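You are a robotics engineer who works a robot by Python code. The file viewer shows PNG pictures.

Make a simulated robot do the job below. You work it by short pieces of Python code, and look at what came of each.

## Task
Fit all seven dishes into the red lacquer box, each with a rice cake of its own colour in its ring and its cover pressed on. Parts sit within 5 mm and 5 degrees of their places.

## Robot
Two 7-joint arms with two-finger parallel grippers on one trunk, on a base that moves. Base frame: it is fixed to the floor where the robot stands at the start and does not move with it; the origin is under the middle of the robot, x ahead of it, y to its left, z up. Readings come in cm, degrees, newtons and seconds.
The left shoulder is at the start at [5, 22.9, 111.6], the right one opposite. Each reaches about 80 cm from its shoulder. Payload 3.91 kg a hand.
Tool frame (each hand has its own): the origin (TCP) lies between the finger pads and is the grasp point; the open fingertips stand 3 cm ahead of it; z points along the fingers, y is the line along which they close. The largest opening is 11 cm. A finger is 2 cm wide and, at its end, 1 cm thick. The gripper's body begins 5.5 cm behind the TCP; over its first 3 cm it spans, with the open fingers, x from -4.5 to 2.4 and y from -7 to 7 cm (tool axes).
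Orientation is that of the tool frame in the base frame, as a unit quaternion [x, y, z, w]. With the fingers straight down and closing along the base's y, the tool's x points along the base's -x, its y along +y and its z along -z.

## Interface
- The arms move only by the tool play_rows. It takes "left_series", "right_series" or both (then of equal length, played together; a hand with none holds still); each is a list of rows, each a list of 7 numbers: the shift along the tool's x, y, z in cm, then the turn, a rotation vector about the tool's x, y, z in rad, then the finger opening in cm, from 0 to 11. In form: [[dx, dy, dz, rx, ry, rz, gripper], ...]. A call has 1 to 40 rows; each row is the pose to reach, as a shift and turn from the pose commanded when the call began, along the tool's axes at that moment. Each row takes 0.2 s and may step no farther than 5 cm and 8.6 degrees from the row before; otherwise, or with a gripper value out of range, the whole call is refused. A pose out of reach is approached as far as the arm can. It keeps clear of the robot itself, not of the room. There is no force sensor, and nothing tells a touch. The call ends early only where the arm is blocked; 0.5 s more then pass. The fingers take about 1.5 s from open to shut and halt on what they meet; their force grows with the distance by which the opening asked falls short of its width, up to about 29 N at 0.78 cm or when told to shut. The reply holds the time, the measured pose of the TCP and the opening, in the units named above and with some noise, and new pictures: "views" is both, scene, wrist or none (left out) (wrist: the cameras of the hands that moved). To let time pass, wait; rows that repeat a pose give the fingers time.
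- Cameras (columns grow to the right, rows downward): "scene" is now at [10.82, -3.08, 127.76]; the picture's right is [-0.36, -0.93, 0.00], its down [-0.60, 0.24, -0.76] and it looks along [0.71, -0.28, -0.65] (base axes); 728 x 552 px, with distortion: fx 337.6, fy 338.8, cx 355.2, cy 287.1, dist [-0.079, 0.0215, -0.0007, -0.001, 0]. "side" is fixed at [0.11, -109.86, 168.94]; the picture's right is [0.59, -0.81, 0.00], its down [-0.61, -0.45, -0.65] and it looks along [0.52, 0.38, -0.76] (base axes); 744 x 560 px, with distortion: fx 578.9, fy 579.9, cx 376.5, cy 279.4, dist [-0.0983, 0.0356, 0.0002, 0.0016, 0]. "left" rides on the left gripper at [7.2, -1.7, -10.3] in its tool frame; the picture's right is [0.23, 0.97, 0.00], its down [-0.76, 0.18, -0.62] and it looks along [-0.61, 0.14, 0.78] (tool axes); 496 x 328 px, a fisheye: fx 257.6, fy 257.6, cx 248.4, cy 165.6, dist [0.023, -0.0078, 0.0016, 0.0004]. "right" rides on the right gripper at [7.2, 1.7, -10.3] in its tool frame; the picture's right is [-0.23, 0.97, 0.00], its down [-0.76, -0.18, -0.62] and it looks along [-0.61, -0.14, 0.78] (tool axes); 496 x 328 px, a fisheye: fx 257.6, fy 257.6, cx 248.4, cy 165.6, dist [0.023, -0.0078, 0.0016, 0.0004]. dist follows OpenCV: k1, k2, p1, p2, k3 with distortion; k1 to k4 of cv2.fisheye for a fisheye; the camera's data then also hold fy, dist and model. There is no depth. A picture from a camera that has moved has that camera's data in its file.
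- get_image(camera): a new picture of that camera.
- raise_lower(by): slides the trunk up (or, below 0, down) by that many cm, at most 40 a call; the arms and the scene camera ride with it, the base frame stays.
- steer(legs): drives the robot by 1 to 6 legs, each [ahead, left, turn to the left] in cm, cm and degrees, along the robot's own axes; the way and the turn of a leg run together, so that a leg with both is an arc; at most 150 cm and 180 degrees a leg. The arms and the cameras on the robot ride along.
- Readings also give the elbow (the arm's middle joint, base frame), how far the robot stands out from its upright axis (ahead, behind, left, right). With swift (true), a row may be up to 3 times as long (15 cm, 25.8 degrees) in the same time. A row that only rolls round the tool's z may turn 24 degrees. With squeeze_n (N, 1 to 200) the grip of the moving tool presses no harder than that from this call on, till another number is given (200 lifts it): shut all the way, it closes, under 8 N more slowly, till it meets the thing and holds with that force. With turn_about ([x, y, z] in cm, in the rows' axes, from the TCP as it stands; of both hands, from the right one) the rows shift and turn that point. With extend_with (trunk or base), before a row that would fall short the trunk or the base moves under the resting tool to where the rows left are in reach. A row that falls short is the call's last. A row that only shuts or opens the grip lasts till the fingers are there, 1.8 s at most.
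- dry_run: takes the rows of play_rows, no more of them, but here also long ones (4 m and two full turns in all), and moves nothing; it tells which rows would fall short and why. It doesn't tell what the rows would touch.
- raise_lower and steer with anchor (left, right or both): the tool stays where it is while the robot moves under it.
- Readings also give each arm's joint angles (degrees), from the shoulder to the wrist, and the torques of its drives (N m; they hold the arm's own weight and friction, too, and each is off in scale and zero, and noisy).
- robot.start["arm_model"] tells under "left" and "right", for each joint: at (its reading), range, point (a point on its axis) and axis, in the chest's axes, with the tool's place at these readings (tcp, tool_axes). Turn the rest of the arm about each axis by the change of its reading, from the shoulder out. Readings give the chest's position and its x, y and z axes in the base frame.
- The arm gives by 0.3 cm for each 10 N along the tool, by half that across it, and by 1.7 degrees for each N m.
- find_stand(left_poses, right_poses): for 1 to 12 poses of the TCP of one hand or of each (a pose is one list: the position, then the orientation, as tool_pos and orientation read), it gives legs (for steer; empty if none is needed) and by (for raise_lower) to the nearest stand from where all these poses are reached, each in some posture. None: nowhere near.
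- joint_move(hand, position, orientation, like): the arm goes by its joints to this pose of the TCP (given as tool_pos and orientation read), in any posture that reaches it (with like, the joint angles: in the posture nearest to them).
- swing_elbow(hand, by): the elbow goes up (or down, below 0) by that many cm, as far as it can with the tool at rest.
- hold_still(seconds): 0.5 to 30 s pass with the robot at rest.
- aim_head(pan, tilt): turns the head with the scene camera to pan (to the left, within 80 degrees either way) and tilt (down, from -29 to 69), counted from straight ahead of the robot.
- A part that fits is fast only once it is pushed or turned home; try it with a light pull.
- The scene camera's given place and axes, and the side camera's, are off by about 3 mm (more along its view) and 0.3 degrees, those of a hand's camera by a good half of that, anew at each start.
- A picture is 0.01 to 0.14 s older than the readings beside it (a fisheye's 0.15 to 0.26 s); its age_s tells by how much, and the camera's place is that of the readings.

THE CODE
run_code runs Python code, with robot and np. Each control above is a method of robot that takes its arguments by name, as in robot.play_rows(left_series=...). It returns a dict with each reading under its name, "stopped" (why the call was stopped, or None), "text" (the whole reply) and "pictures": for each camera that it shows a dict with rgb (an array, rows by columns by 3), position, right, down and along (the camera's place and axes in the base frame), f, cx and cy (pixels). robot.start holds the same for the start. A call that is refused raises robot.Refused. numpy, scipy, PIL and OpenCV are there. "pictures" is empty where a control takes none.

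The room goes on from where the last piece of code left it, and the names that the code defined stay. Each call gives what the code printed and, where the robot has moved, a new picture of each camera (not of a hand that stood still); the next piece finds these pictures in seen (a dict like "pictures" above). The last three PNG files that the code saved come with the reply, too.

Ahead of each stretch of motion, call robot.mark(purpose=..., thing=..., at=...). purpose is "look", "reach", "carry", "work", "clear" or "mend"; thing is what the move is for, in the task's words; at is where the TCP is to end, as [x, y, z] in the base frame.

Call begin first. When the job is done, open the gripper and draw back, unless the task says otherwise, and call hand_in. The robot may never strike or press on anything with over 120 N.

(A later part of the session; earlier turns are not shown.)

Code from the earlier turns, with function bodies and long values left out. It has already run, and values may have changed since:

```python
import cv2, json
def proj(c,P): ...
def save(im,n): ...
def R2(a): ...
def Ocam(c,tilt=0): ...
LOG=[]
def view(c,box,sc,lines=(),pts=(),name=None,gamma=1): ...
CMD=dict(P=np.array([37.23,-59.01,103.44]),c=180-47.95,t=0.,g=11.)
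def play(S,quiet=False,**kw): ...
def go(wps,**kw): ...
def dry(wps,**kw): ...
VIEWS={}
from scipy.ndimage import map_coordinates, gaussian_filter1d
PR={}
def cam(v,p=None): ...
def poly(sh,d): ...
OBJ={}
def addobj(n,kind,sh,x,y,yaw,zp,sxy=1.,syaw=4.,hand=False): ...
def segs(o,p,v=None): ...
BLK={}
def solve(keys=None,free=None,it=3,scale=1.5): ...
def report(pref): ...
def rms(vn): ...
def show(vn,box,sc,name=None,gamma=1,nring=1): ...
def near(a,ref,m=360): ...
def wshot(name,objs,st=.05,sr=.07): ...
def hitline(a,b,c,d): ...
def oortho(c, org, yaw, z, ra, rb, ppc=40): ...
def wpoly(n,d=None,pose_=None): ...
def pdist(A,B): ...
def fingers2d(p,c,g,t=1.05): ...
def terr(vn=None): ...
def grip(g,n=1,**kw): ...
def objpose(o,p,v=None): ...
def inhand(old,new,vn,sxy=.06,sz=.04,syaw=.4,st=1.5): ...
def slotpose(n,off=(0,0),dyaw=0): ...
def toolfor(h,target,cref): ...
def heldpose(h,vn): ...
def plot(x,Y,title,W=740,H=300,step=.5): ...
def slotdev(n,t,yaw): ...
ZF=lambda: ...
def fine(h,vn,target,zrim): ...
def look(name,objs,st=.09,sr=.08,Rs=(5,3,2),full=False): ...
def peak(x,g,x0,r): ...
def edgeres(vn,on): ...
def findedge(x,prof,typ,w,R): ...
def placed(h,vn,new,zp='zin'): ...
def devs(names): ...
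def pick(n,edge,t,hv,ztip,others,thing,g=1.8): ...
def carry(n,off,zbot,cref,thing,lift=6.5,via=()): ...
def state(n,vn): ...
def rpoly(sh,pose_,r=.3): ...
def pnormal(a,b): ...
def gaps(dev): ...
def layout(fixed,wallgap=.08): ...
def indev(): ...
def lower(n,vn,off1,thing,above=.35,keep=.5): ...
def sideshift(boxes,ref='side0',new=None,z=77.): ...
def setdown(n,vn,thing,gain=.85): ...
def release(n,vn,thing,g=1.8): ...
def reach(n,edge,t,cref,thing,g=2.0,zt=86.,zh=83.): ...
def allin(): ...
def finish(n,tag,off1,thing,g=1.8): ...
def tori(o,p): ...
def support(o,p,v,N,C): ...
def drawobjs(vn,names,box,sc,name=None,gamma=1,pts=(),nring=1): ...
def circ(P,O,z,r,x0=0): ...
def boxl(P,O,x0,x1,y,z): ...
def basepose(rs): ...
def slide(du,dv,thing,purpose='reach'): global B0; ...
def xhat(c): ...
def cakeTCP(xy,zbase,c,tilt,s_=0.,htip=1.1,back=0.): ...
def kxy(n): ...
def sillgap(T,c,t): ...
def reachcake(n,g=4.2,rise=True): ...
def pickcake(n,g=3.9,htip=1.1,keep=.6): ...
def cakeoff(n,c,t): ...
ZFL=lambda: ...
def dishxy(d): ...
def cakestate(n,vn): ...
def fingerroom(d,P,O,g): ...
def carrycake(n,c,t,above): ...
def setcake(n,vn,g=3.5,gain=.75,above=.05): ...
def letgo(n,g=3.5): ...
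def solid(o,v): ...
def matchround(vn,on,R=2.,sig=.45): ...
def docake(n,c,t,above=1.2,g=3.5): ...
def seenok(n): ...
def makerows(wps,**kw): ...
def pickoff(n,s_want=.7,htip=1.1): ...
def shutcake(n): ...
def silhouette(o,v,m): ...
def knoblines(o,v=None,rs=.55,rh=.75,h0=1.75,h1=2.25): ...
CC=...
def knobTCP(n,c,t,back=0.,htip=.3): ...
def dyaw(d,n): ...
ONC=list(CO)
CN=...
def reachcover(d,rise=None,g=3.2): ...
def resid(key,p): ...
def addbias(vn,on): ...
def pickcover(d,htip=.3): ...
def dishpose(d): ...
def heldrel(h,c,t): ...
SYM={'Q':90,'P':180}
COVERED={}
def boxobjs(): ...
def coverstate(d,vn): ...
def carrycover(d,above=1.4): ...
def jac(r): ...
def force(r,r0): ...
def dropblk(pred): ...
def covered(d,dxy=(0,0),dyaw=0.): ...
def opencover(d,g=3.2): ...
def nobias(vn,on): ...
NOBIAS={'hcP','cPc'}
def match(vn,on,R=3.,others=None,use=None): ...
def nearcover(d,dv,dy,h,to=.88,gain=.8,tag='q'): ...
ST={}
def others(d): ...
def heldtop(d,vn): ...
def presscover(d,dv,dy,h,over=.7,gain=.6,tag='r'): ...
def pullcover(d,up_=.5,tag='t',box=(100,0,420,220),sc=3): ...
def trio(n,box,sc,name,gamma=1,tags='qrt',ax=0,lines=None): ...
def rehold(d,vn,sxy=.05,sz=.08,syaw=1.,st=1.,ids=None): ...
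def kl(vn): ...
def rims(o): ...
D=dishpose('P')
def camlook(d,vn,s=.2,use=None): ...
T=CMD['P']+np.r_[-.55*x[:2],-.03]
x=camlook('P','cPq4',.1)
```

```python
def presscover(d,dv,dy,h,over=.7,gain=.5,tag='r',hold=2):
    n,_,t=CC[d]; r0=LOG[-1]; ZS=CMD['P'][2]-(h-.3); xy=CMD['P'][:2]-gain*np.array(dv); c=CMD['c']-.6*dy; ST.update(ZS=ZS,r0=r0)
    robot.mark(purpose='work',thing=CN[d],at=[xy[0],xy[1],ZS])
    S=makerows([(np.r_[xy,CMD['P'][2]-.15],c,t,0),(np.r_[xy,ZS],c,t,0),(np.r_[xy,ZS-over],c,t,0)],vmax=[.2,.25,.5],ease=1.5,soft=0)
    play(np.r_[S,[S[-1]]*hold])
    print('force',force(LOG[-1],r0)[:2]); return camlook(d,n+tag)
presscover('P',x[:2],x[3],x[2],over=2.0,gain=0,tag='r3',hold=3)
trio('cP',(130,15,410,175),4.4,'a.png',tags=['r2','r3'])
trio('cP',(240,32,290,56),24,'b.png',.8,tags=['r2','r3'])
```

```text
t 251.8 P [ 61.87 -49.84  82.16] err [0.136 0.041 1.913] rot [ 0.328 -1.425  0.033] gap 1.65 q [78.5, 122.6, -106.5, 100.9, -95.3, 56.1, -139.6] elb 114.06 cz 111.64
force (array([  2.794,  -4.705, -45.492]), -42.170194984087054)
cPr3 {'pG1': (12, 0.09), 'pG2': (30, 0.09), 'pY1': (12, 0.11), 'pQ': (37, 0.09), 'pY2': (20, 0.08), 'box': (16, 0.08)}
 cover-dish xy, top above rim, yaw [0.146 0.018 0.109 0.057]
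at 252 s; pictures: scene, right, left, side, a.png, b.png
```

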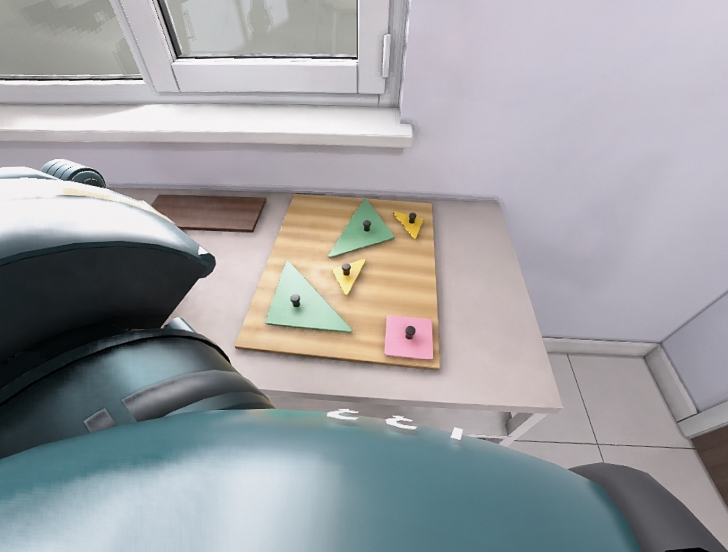

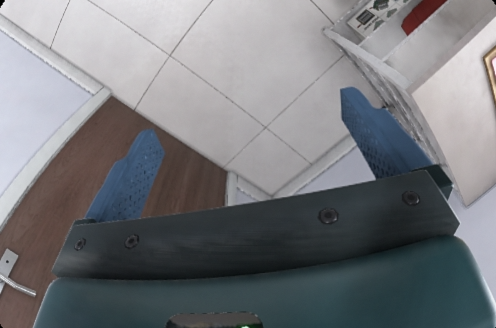

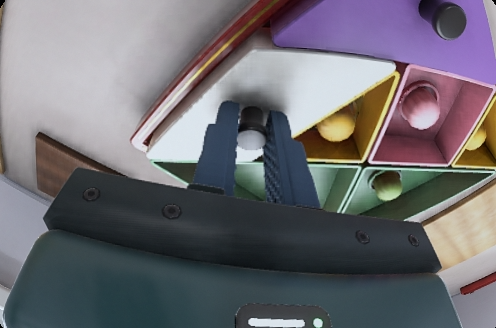

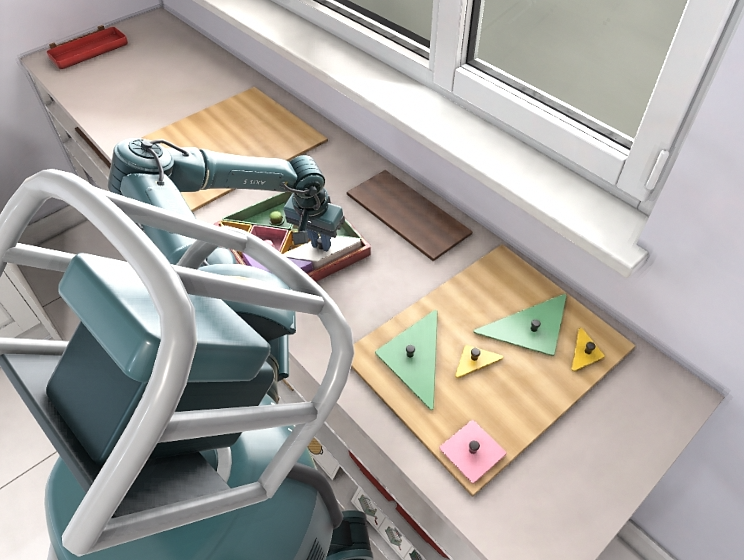

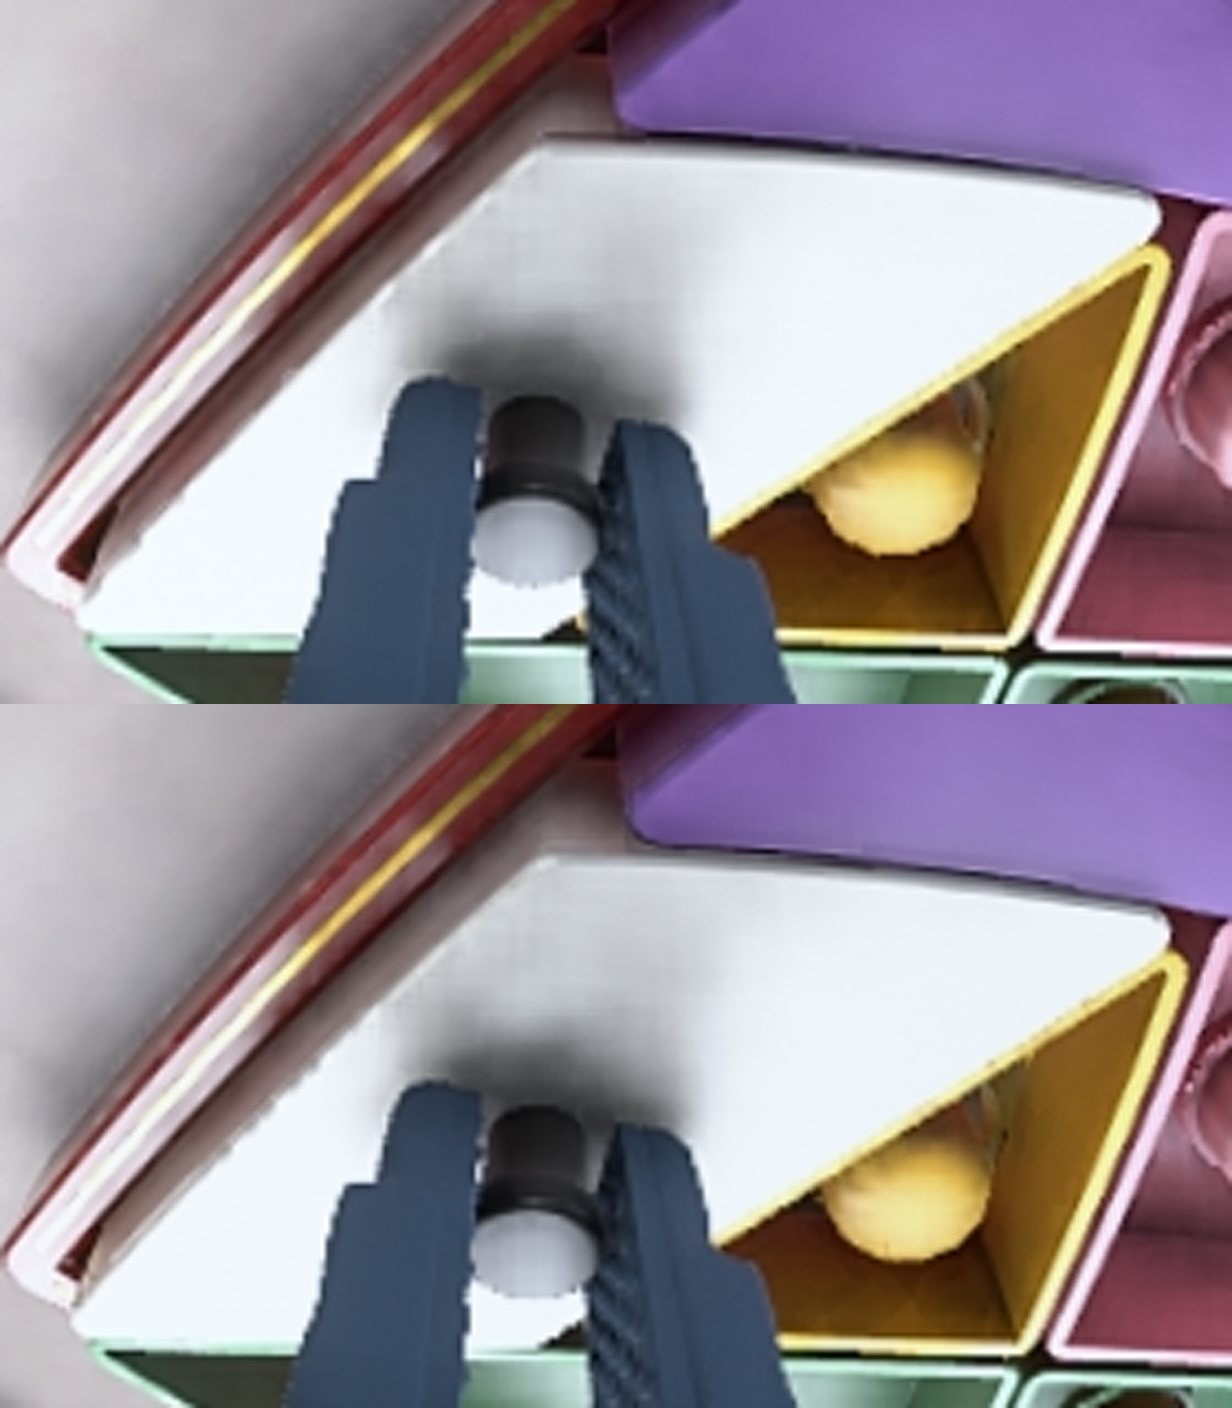

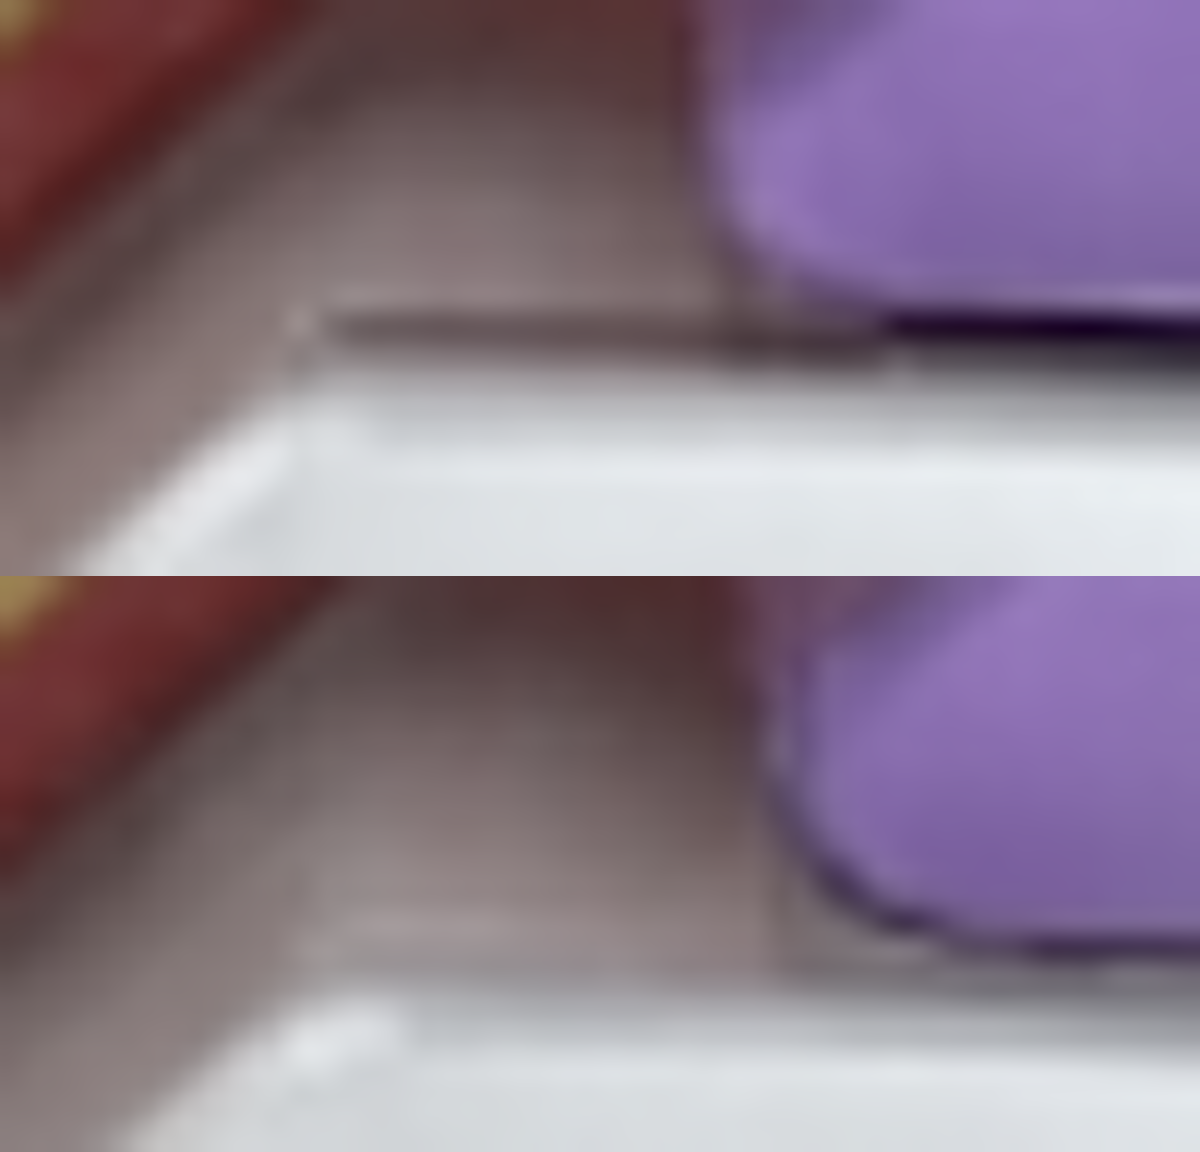

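```python
ST['ZS']-=.12
pullcover('P',up_=.6,tag='t3')
trio('cP',(200,25,400,85),7,'a.png',.8,tags=['q4','r3','t3'])
rehold('P','cPt3',sxy=.1,sz=.15,st=1.5); print(heldtop('P','cPt3'),heldtop('P','cPr3'))
```

```text
t 253.8 P [ 61.65 -49.9   82.69] err [-0.084 -0.019 -0.037] rot [ 0.659 -0.232  0.061] gap 1.65 q [77.9, 123.2, -104.5, 101.9, -94.7, 58.4, -139.6] elb 114.42 cz 111.74
force (array([-3.361, -2.849,  3.419]), 0.599129785238795)
cPt3 {'pG1': (12, 0.06), 'pG2': (30, 0.05), 'pY1': (14, 0.1), 'pQ': (37, 0.09), 'pY2': (14, 0.07), 'box': (17, 0.05)}
 cover-dish xy, top above rim, yaw [-0.021  0.034  0.664  0.072]
hcP.x=0.01(0.03)  hcP.y=0.01(0.02)  hcP.yaw=148.27(0.38)  hcP.z=-3.31(0.06)  hcP.rx=-0.17(0.56)  hcP.ry=-9.08(0.84)
cPt3 hcP {0: (5, -0.03), 1: (14, 0.03), 2: (16, 0.18), 3: (19, -0.06)}
[-0.039  0.04   0.84  -0.031] [ 0.124  0.024  0.284 -0.041]
at 254 s; pictures: scene, right, left, side, a.png
```

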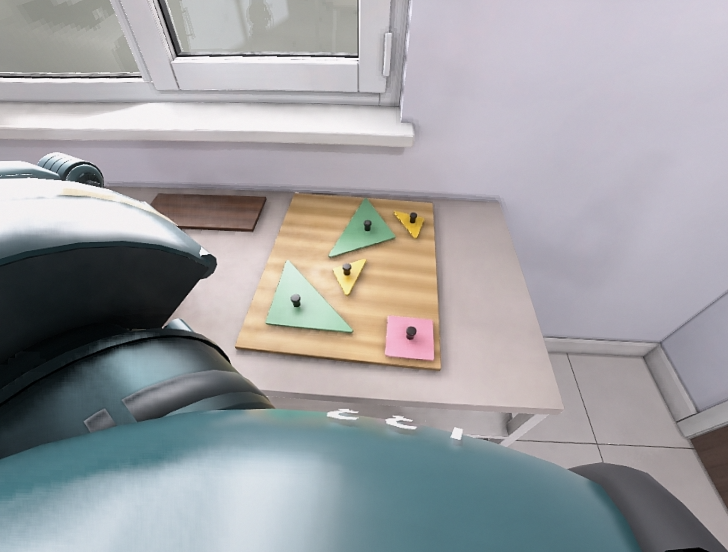

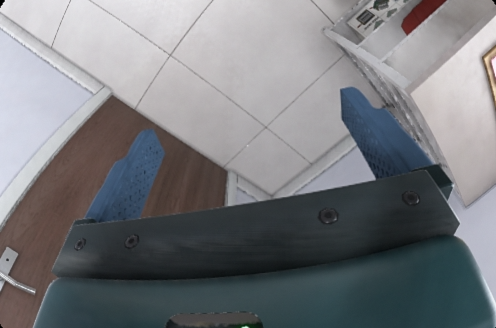

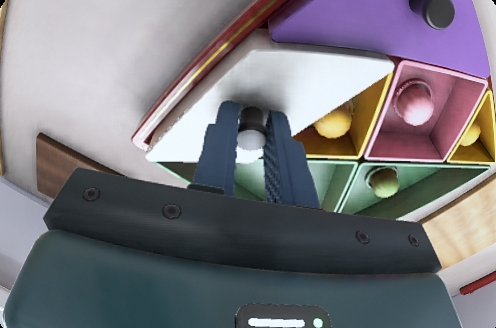

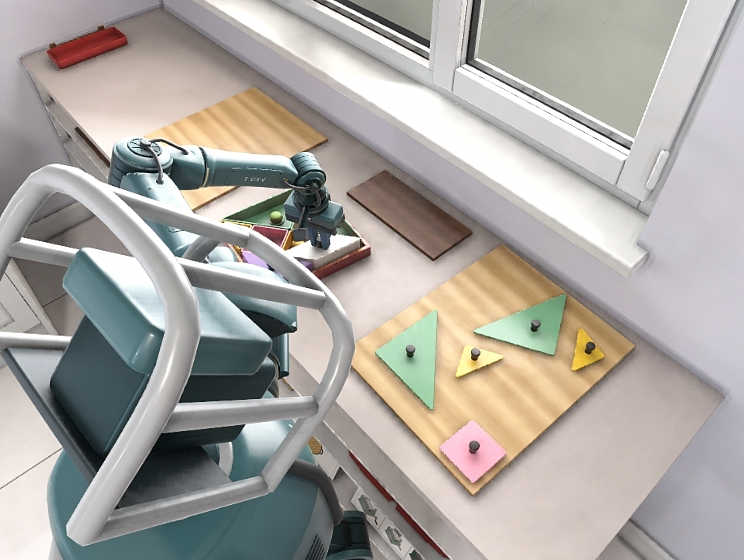

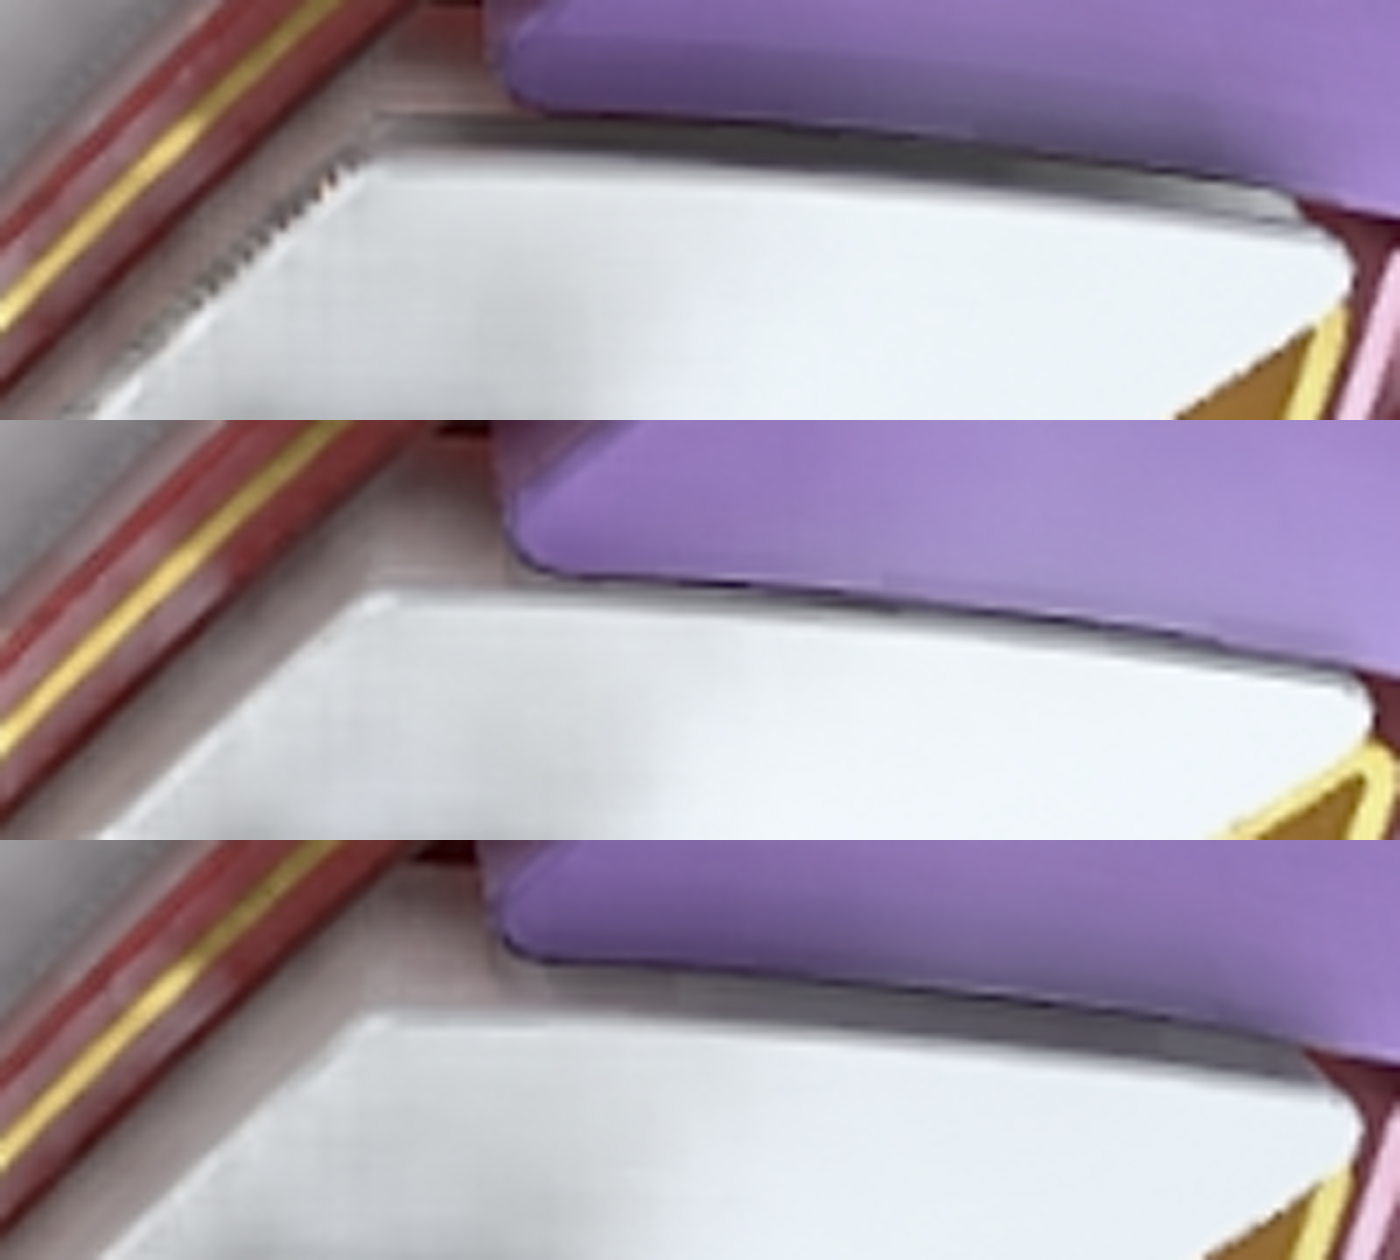

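```python
def setcover(d,x,tag='u'):
    n,_,t=CC[d]; T=CMD['P']+np.r_[-.4*x[:2],-(x[2]-.3)-.1]
    robot.mark(purpose='work',thing=CN[d],at=[T[0],T[1],T[2]+.1])
    go([(T,CMD['c'],t,0)],vmax=.35,ease=1.5,soft=1); print('force',force(LOG[-1],ST['r0'])[:2]); return camlook(d,n+tag)
x=setcover('P',heldtop('P','cPt3'))
assert x[2]<.4 and np.linalg.norm(x[:2])<.25
covered('P',x[:2],x[3]); opencover('P')
reachcover('G1',rise=86.5)
show('cG1h',(60,0,440,250),3.4,'a.png');
```

```text
t 254.8 P [ 61.72 -49.78  82.04] err [-0.03   0.117 -0.047] rot [ 0.432 -0.256  0.045] gap 1.65 q [77.9, 122.6, -105.7, 101.3, -94.7, 57.1, -139.5] elb 114.21 cz 111.74
force (array([ 0.449, -2.755, -1.   ]), -0.22753941773481376)
cPu {'pG1': (12, 0.1), 'pG2': (30, 0.05), 'pY1': (13, 0.11), 'pQ': (37, 0.11), 'pY2': (26, 0.14), 'box': (18, 0.07)}
 cover-dish xy, top above rim, yaw [-0.038 -0.003  0.251 -0.031]
t 255.9 P [ 61.81 -49.8   82.12] err [ 0.06   0.097 -0.067] rot [ 0.42  -0.142  0.046] gap 3.24 q [77.8, 122.7, -105.5, 101.3, -94.5, 57.3, -139.8] elb 114.31 cz 111.74
t 260.8 P [ 52.61 -79.08  81.32] err [-0.168  0.201 -0.219] rot [ 0.369  0.186 -0.177] gap 3.24 q [73.8, 88.7, -97.2, 124.0, -103.8, 71.3, 26.1] elb 110.7 cz 111.78
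cG1h {'cG1': (81, 0.28), 'cQ': (11, 1.0), 'bC': (52, 0.26)}
cG1.x=52.77(0.01)  cG1.y=-79.29(0.01)  cG1.yaw=120.93(0.07)
v_cG1h.x=0.10(0.03)  v_cG1h.rx=-0.06(0.07)  v_cG1h.y=-0.20(0.02)  v_cG1h.ry=-0.01(0.07)  v_cG1h.z=0.11(0.02)  v_cG1h.rz=0.06(0.07)
shift [-0.004 -0.005]
at 261 s; pictures: scene, left, side, a.png
```

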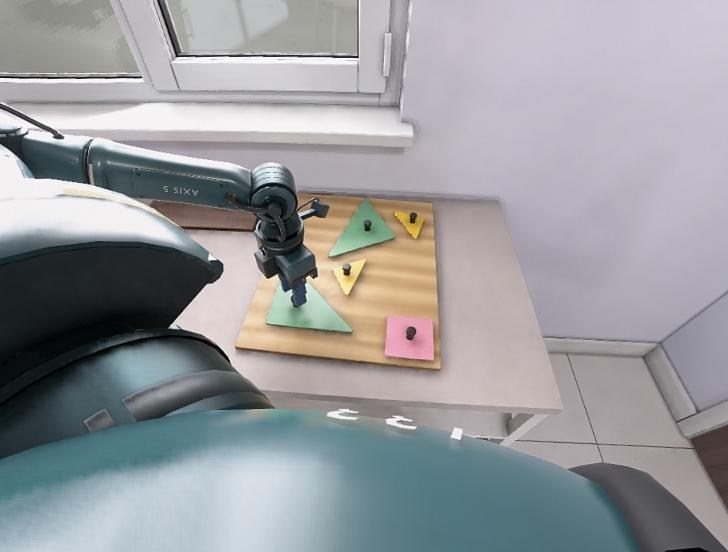

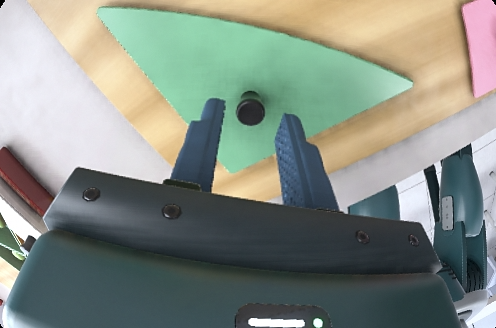

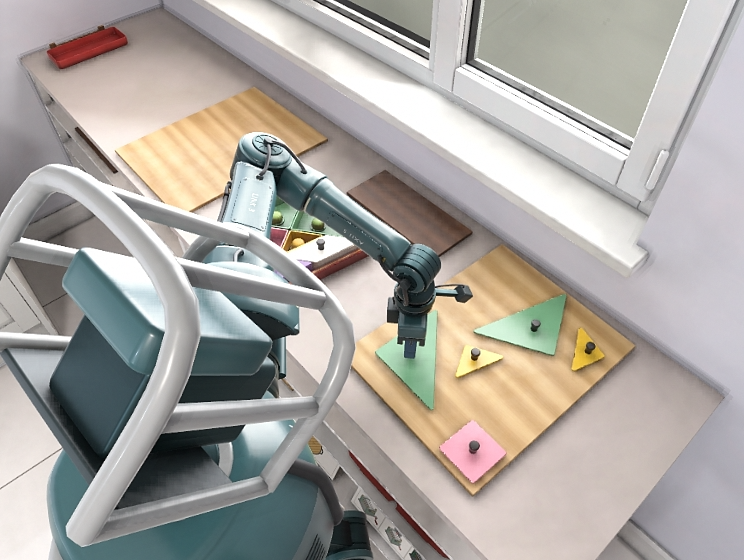

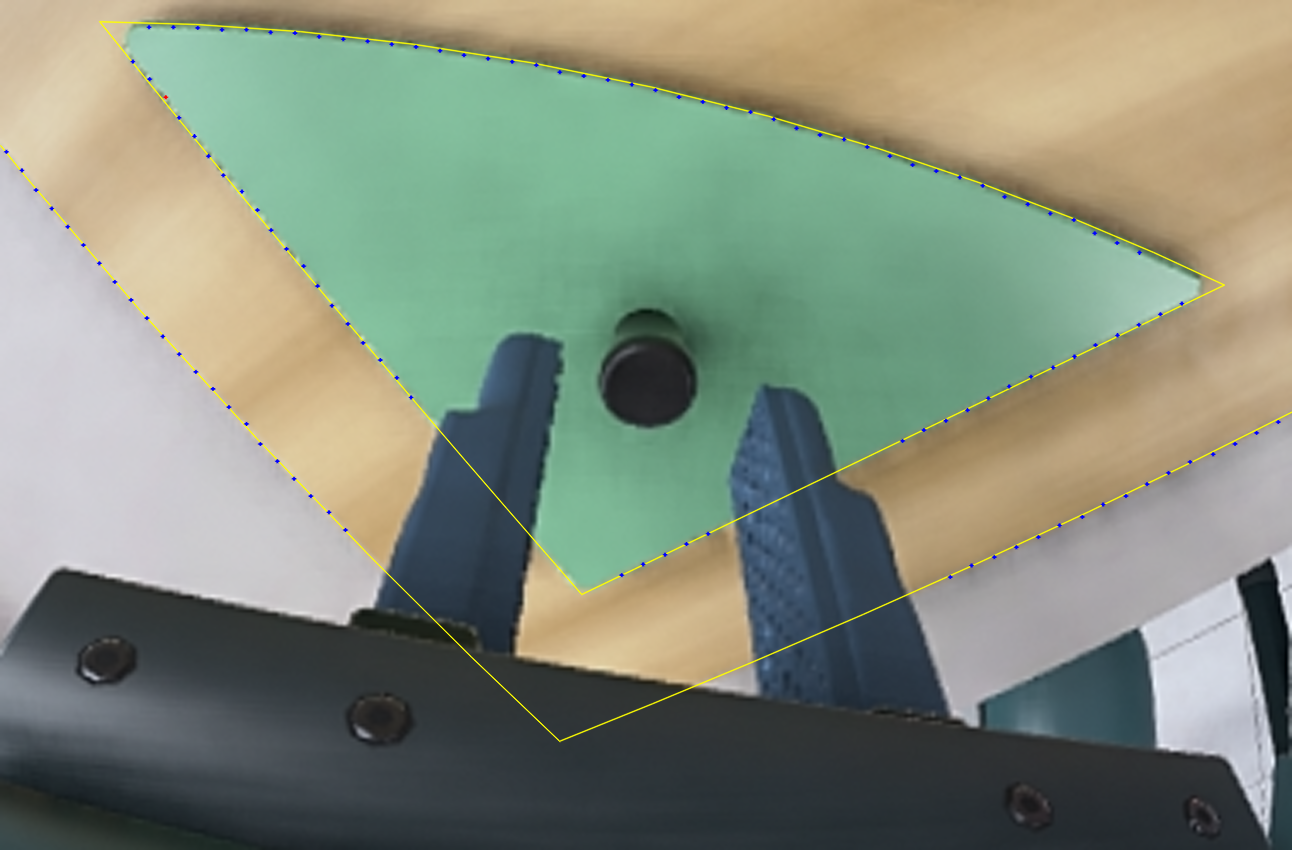

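```python
def knobres(vn,on):
    """how far (cm, along the view) the knob's near foot and far top lie from the model's"""
    c=cam(vn); t,R=objpose(OBJ[on],PR,VIEWS[vn]); u=np.array(c['position'])-t; u[2]=0; a0=np.arctan2(u[1],u[0]); im=c['rgb'].astype(float).mean(2); out=[]
    for hh,rr,base,span in ((0,.65,0,.7),(2.2,.8,np.pi,.55)):
        ds=[]
        for a in a0+base+np.linspace(-span,span,9):
            e=np.array([np.cos(a),np.sin(a),0]); e-=R[:,2]*(e@R[:,2]); s=np.linspace(-.25,.25,51)
            uv=proj(c,t+R[:,2]*hh+(rr+s)[:,None]*e); p=map_coordinates(im,[uv[:,1],uv[:,0]],order=3,mode='nearest'); g=gaussian_filter1d(p,3,order=1); ds.append(s[np.argmax(g)])
        out.append(np.round([np.median(ds),np.median(ds[:3])-np.median(ds[-3:])],3))
    return out
print('white',knobres('cPg','cPc'),'purple',knobres('cMg','cMc'))
pickcover('G1'); print('biased',knobres('cG1g','cG1c'))
def unbias(n):
    vn=n+'g'; BLK[(vn,n+'c')].pop('bias',None); solve([k for k in BLK if k[0]==vn],lambda q:q.startswith(n+'c.') or q.startswith('v_'+vn+'.'),3); report([n+'c']); edgeres(vn,n+'c'); print('plain',knobres(vn,n+'c'))
unbias('cG1')
def kl(vn,o):
    t,R=objpose(OBJ[o],PR,VIEWS[vn]); S,_=segs(OBJ[o],PR,VIEWS[vn]); return [circ(t,R,0,.65),circ(t,R,2.2,.8)]+list(S[:len(S)//2])
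view(cam('cG1g'),(60,0,460,220),3.4,lines=kl('cG1g','cG1c'),name='a.png');
```

```text
white [array([0.  , 0.01]), array([-0.01, -0.04])] purple [array([-0.02,  0.02]), array([ 0.02, -0.02])]
t 261.8 P [ 52.51 -78.96  78.78] err [-0.3    0.328 -0.137] rot [ 0.369  0.186 -0.177] gap 3.24 q [70.6, 86.9, -99.2, 122.0, -106.9, 66.8, 27.1] elb 110.41 cz 111.78
t 262.8 P [ 52.5  -78.96  78.79] err [-0.31   0.328 -0.127] rot [ 0.369  0.186 -0.177] gap 1.66 q [70.6, 86.9, -99.2, 122.0, -106.9, 66.8, 27.1] elb 110.41 cz 111.78
cG1g {'cG1c': (82, 0.18), 'bC': (55, 0.15)}
cG1g cG1c {0: (19, 0.12), 1: (38, 0.05), 2: (25, 0.06)}
cG1.x=52.77(0.01)  cG1.y=-79.29(0.01)  cG1.yaw=120.93(0.07)
cG1c.x=52.73(0.04)  cG1c.y=-79.32(0.03)  cG1c.yaw=120.94(0.16)
hcG1.x=0.37(nan)  hcG1.y=0.00(nan)  hcG1.yaw=-179.87(nan)  hcG1.z=-3.11(nan)  hcG1.rx=-0.03(nan)  hcG1.ry=-0.39(nan)
biased [array([-0.02, -0.01]), array([0.  , 0.02])]
cG1c.x=52.75(0.04)  cG1c.y=-79.34(0.03)  cG1c.yaw=120.95(0.17)
cG1g cG1c {0: (19, -0.0), 1: (38, -0.11), 2: (25, -0.06)}
plain [array([0.01, 0.  ]), array([-0.02,  0.01])]
at 263 s; pictures: scene, left, side, a.png
```

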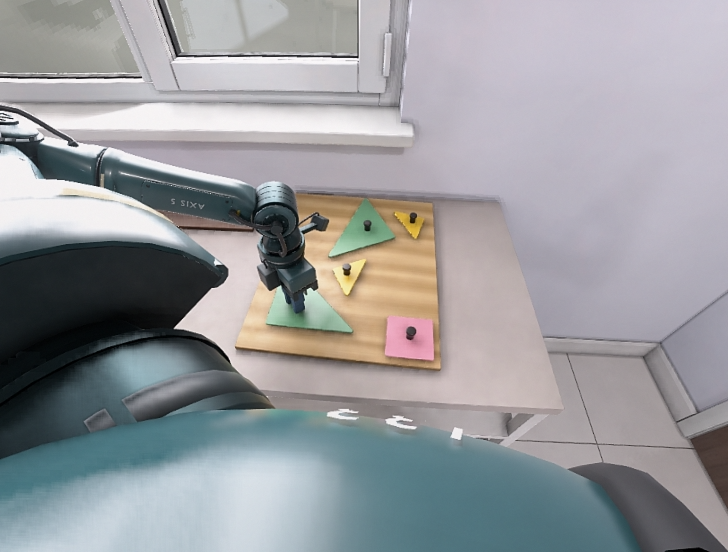

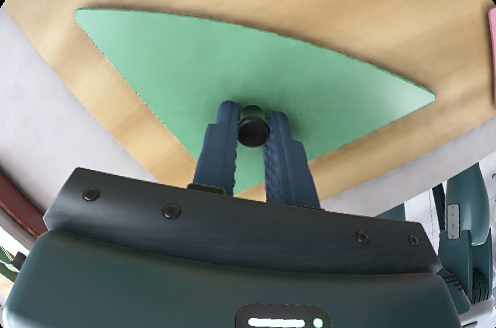

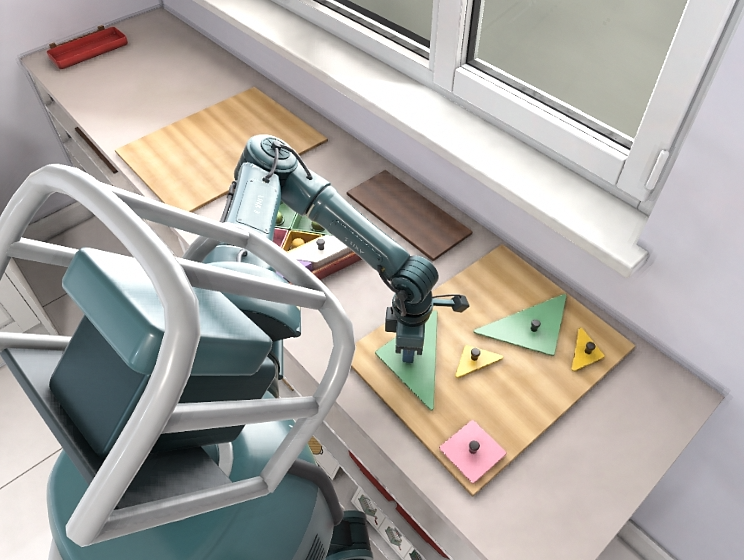

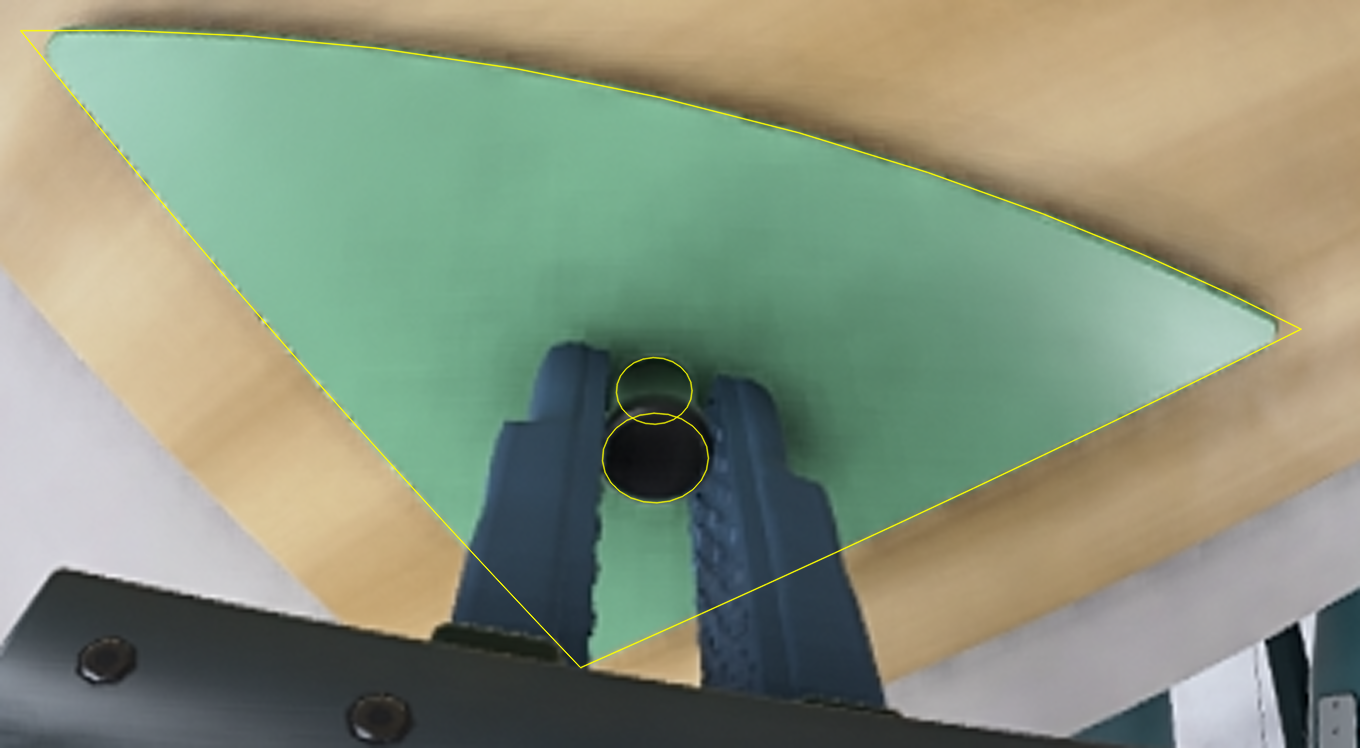

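```python
def carrycover(d,above=1.3):
    n,c,t=CC[d]; h='h'+n; D=dishpose(d); _,y0=heldrel(h,CMD['c'],t); c2=CMD['c']+near(D[2]-y0,10,SYM.get(d,360)); off,_=heldrel(h,c2,t)
    T=np.r_[D[:2],PR['zin']+above]-off; P0_=CMD['P'].copy(); O=Ocam(CMD['c'],t); zt=T[2]-above+(4.4 if COVERED else 3.2)
    wps=[(P0_-O[:,2]*4.5,CMD['c'],t,0),(np.r_[P0_[:2]+.35*(T[:2]-P0_[:2]),zt],CMD['c']+.35*(c2-CMD['c']),t,0),(np.r_[T[:2],zt],c2,t,0),(T,c2,t,0)]
    return wps
def sweep(d,wps):
    """least height of the held cover's plug over any placed knob that it passes"""
    S=makerows(wps,vmax=[2.2,3.6,3.6,.9],soft=2); h='h'+CC[d][0]; worst=[]
    S=np.array([a+f*(b-a) for a,b in zip(S[:-1],S[1:]) for f in (0,.25,.5,.75)])
    for o in list(COVERED.values())+ONC:
        k=np.array([PR[o+'.x'],PR[o+'.y']]); top=PR[OBJ[o]['zp']]+2.2; m=99; lat=99
        for s in S:
            off,y=heldrel(h,s[3],s[4]); t=s[:3]+off; V=poly(OBJ[h]['sh'],0)@R2(y).T+t[:2]
            dist=-cv2.pointPolygonTest((V*100).astype(np.float32),tuple(k*100),True)/100-.85
            if dist<.5: m=min(m,t[2]-.7-top)
            if t[2]-.7<top+.3: lat=min(lat,dist)
        worst.append((o,round(m,2),round(lat,2)))
    return worst
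def docarry(d,wps):
    tx=dry(wps); assert tx.startswith('every'),tx
    T=wps[-1][0]; robot.mark(purpose='carry',thing=CN[d],at=[T[0],T[1],T[2]-1.])
    go(wps,vmax=[2.2,3.6,3.6,.9],soft=2); n=CC[d][0]; x=camlook(d,n+'p',.12)
    for o in ('h'+n,'p'+d): match(n+'p',o,2.5); 
    edgeres(n+'p','h'+n); print('knob',knobres(n+'p','h'+n))
    if (n+'p','p'+d) in BLK: edgeres(n+'p','p'+d)
    VIEWS[n+'p']['objs'].append('p'+d); return x
PR['hcG1.x']=.355; NOBIAS|={'hcG1'}
wps=carrycover('G1'); print(wps); print(sweep('G1',wps)); print(dry(wps))
```

```text
[(array([ 52.81 , -79.288,  83.417]), 301.0, 0, 0), (array([ 58.362, -66.403,  86.055]), np.float64(314.572361818706), 0, 0), (array([ 68.673, -42.475,  86.055]), np.float64(339.7781766248743), 0, 0), (array([ 68.673, -42.475,  82.955]), np.float64(339.7781766248743), 0, 0)]
[('pcM', 99, 11.25), ('pcP', np.float64(1.2), 3.49), ('cG2', 99, 18.08), ('cY2', 99, 6.09), ('cY1', 99, 28.17), ('cQ', 99, 8.25)]
every row is in reach
at 263 s; pictures: scene, side
```

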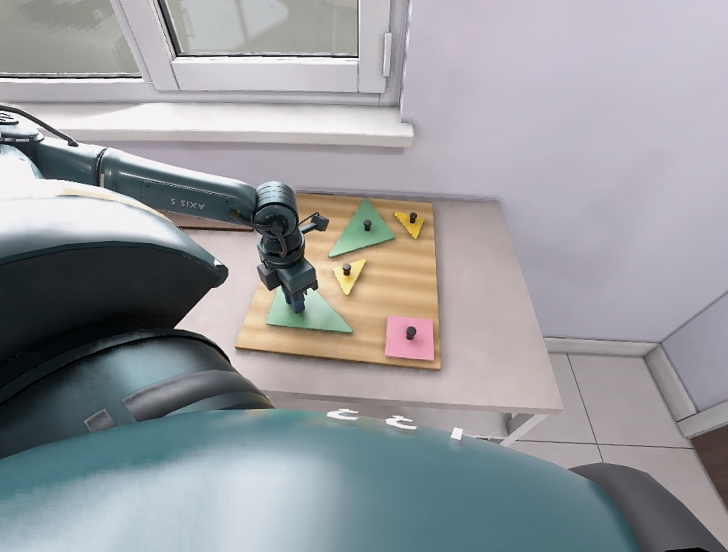

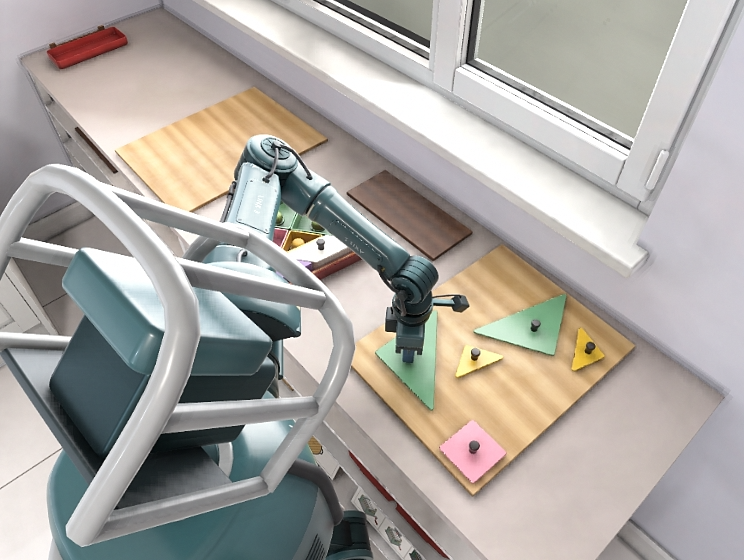

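```python
x=docarry('G1',wps)
show('cG1p',(30,0,496,250),2.9,'a.png');
```

```text
t 267.4 P [ 68.51 -42.3   83.04] err [-0.163  0.175  0.085] rot [ 0.492  0.145 -0.06 ] gap 1.66 q [82.6, 109.3, -107.1, 65.4, -77.6, 69.4, -19.0] elb 112.04 cz 111.77
cG1p {'pG2': (19, 0.13), 'pY2': (2, 0.01), 'box': (28, 0.09)}
 cover-dish xy, top above rim, yaw [-0.146  0.155  1.333  0.034]
cG1p hcG1 {0: (19, 0.05), 1: (52, -0.29), 2: (25, -0.03)}
knob [array([-0.01,  0.01]), array([-0.01,  0.01])]
cG1p pG1 {1: (43, 1.82)}
at 267 s; pictures: scene, left, side, a.png
```

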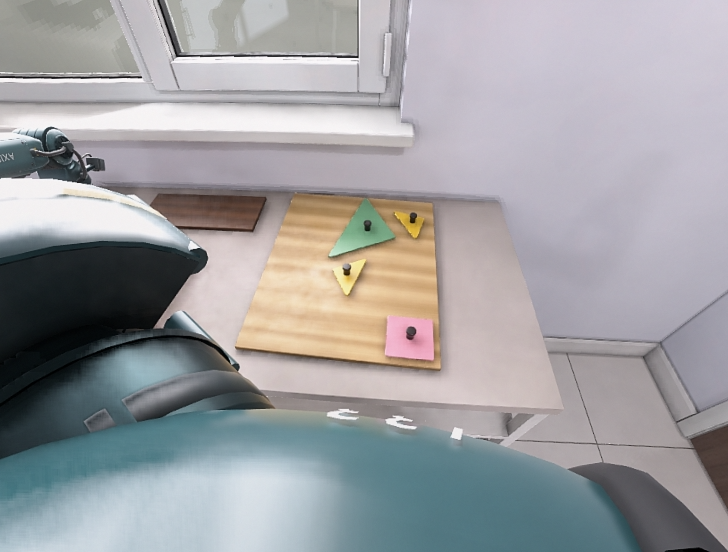

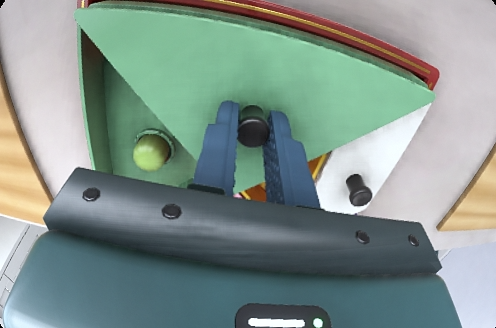

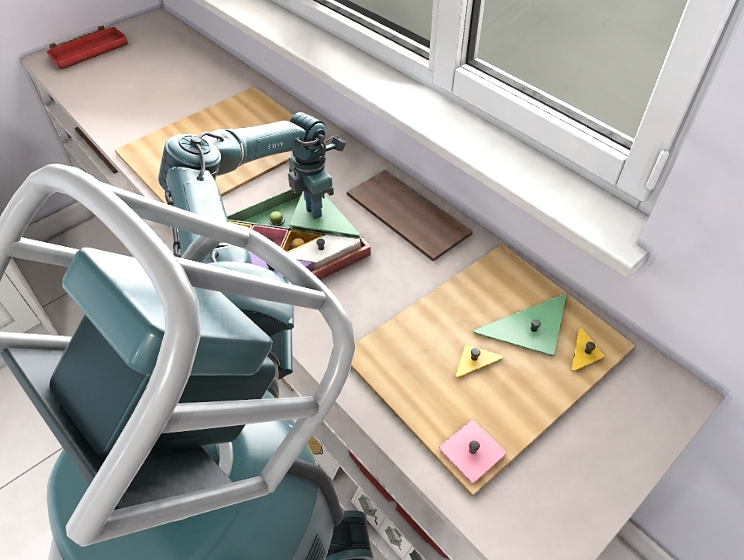

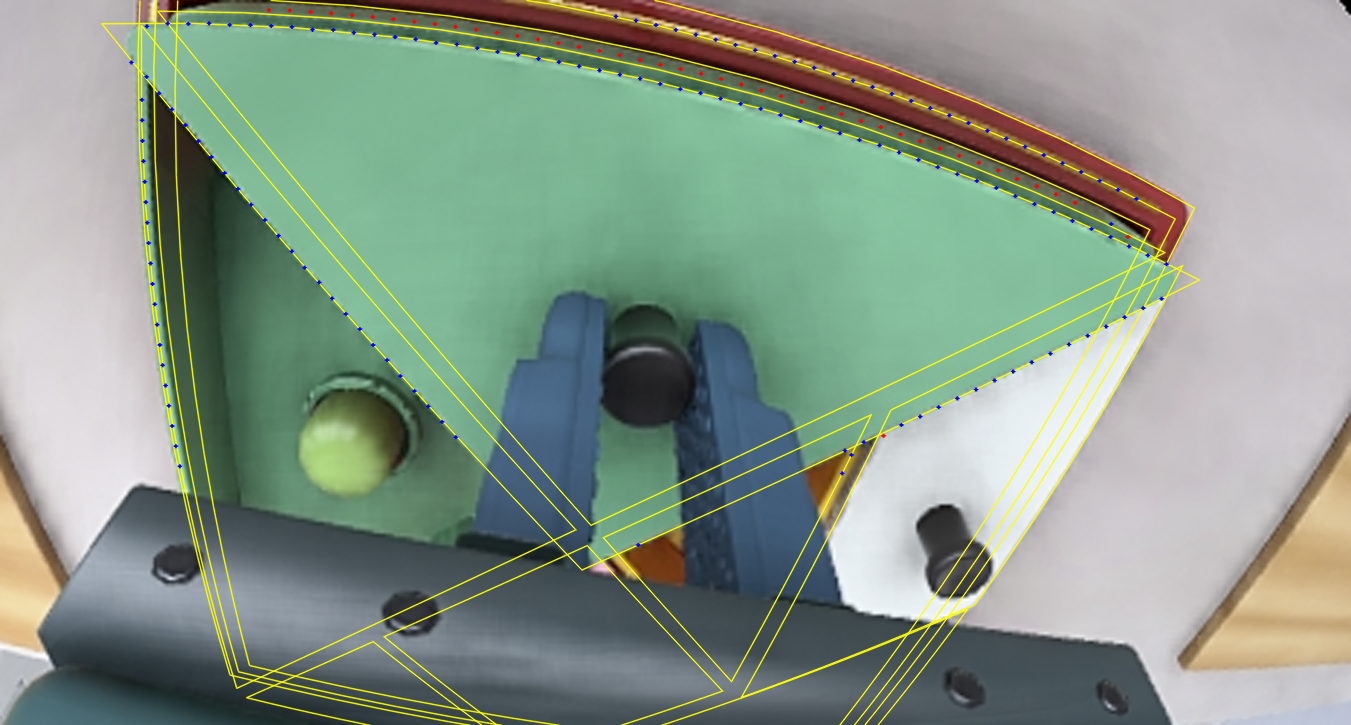

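```python
dropblk(lambda k:k==('cG1p','pG1')); report(['v_cG1p','pG1'])
def rimlines(vn,o):
    t,R=objpose(OBJ[o],PR); dd=PR['d'+OBJ[o]['sh']]; out=[]
    for i in (dd,dd+.3):
        V=poly(OBJ[o]['sh'],i); V=np.c_[V,np.zeros(len(V))]@R.T+t; out.append((np.r_[V,V[:1]],(255,0,0)))
    return out
c=cam('cG1p')
save(np.concatenate([view(c,(200,0,330,60),10,gamma=.8),view(c,(200,0,330,60),10,gamma=.8,lines=rimlines('cG1p','pG1')+kl('cG1p','hcG1'))]),'a.png')
save(np.concatenate([view(c,(385,55,450,120),10,gamma=.8),view(c,(385,55,450,120),10,gamma=.8,lines=rimlines('cG1p','pG1')+kl('cG1p','hcG1'))],1),'b.png')
```

```text
v_cG1p.x=0.02(0.02)  v_cG1p.rx=-0.02(0.12)  v_cG1p.y=-0.05(0.02)  v_cG1p.ry=-0.03(0.12)  v_cG1p.z=-0.05(0.02)  v_cG1p.rz=0.10(0.09)
pG1.x=69.01(0.00)  pG1.y=-42.60(0.00)  pG1.yaw=159.90(0.02)
at 267 s; pictures: a.png, b.png
```

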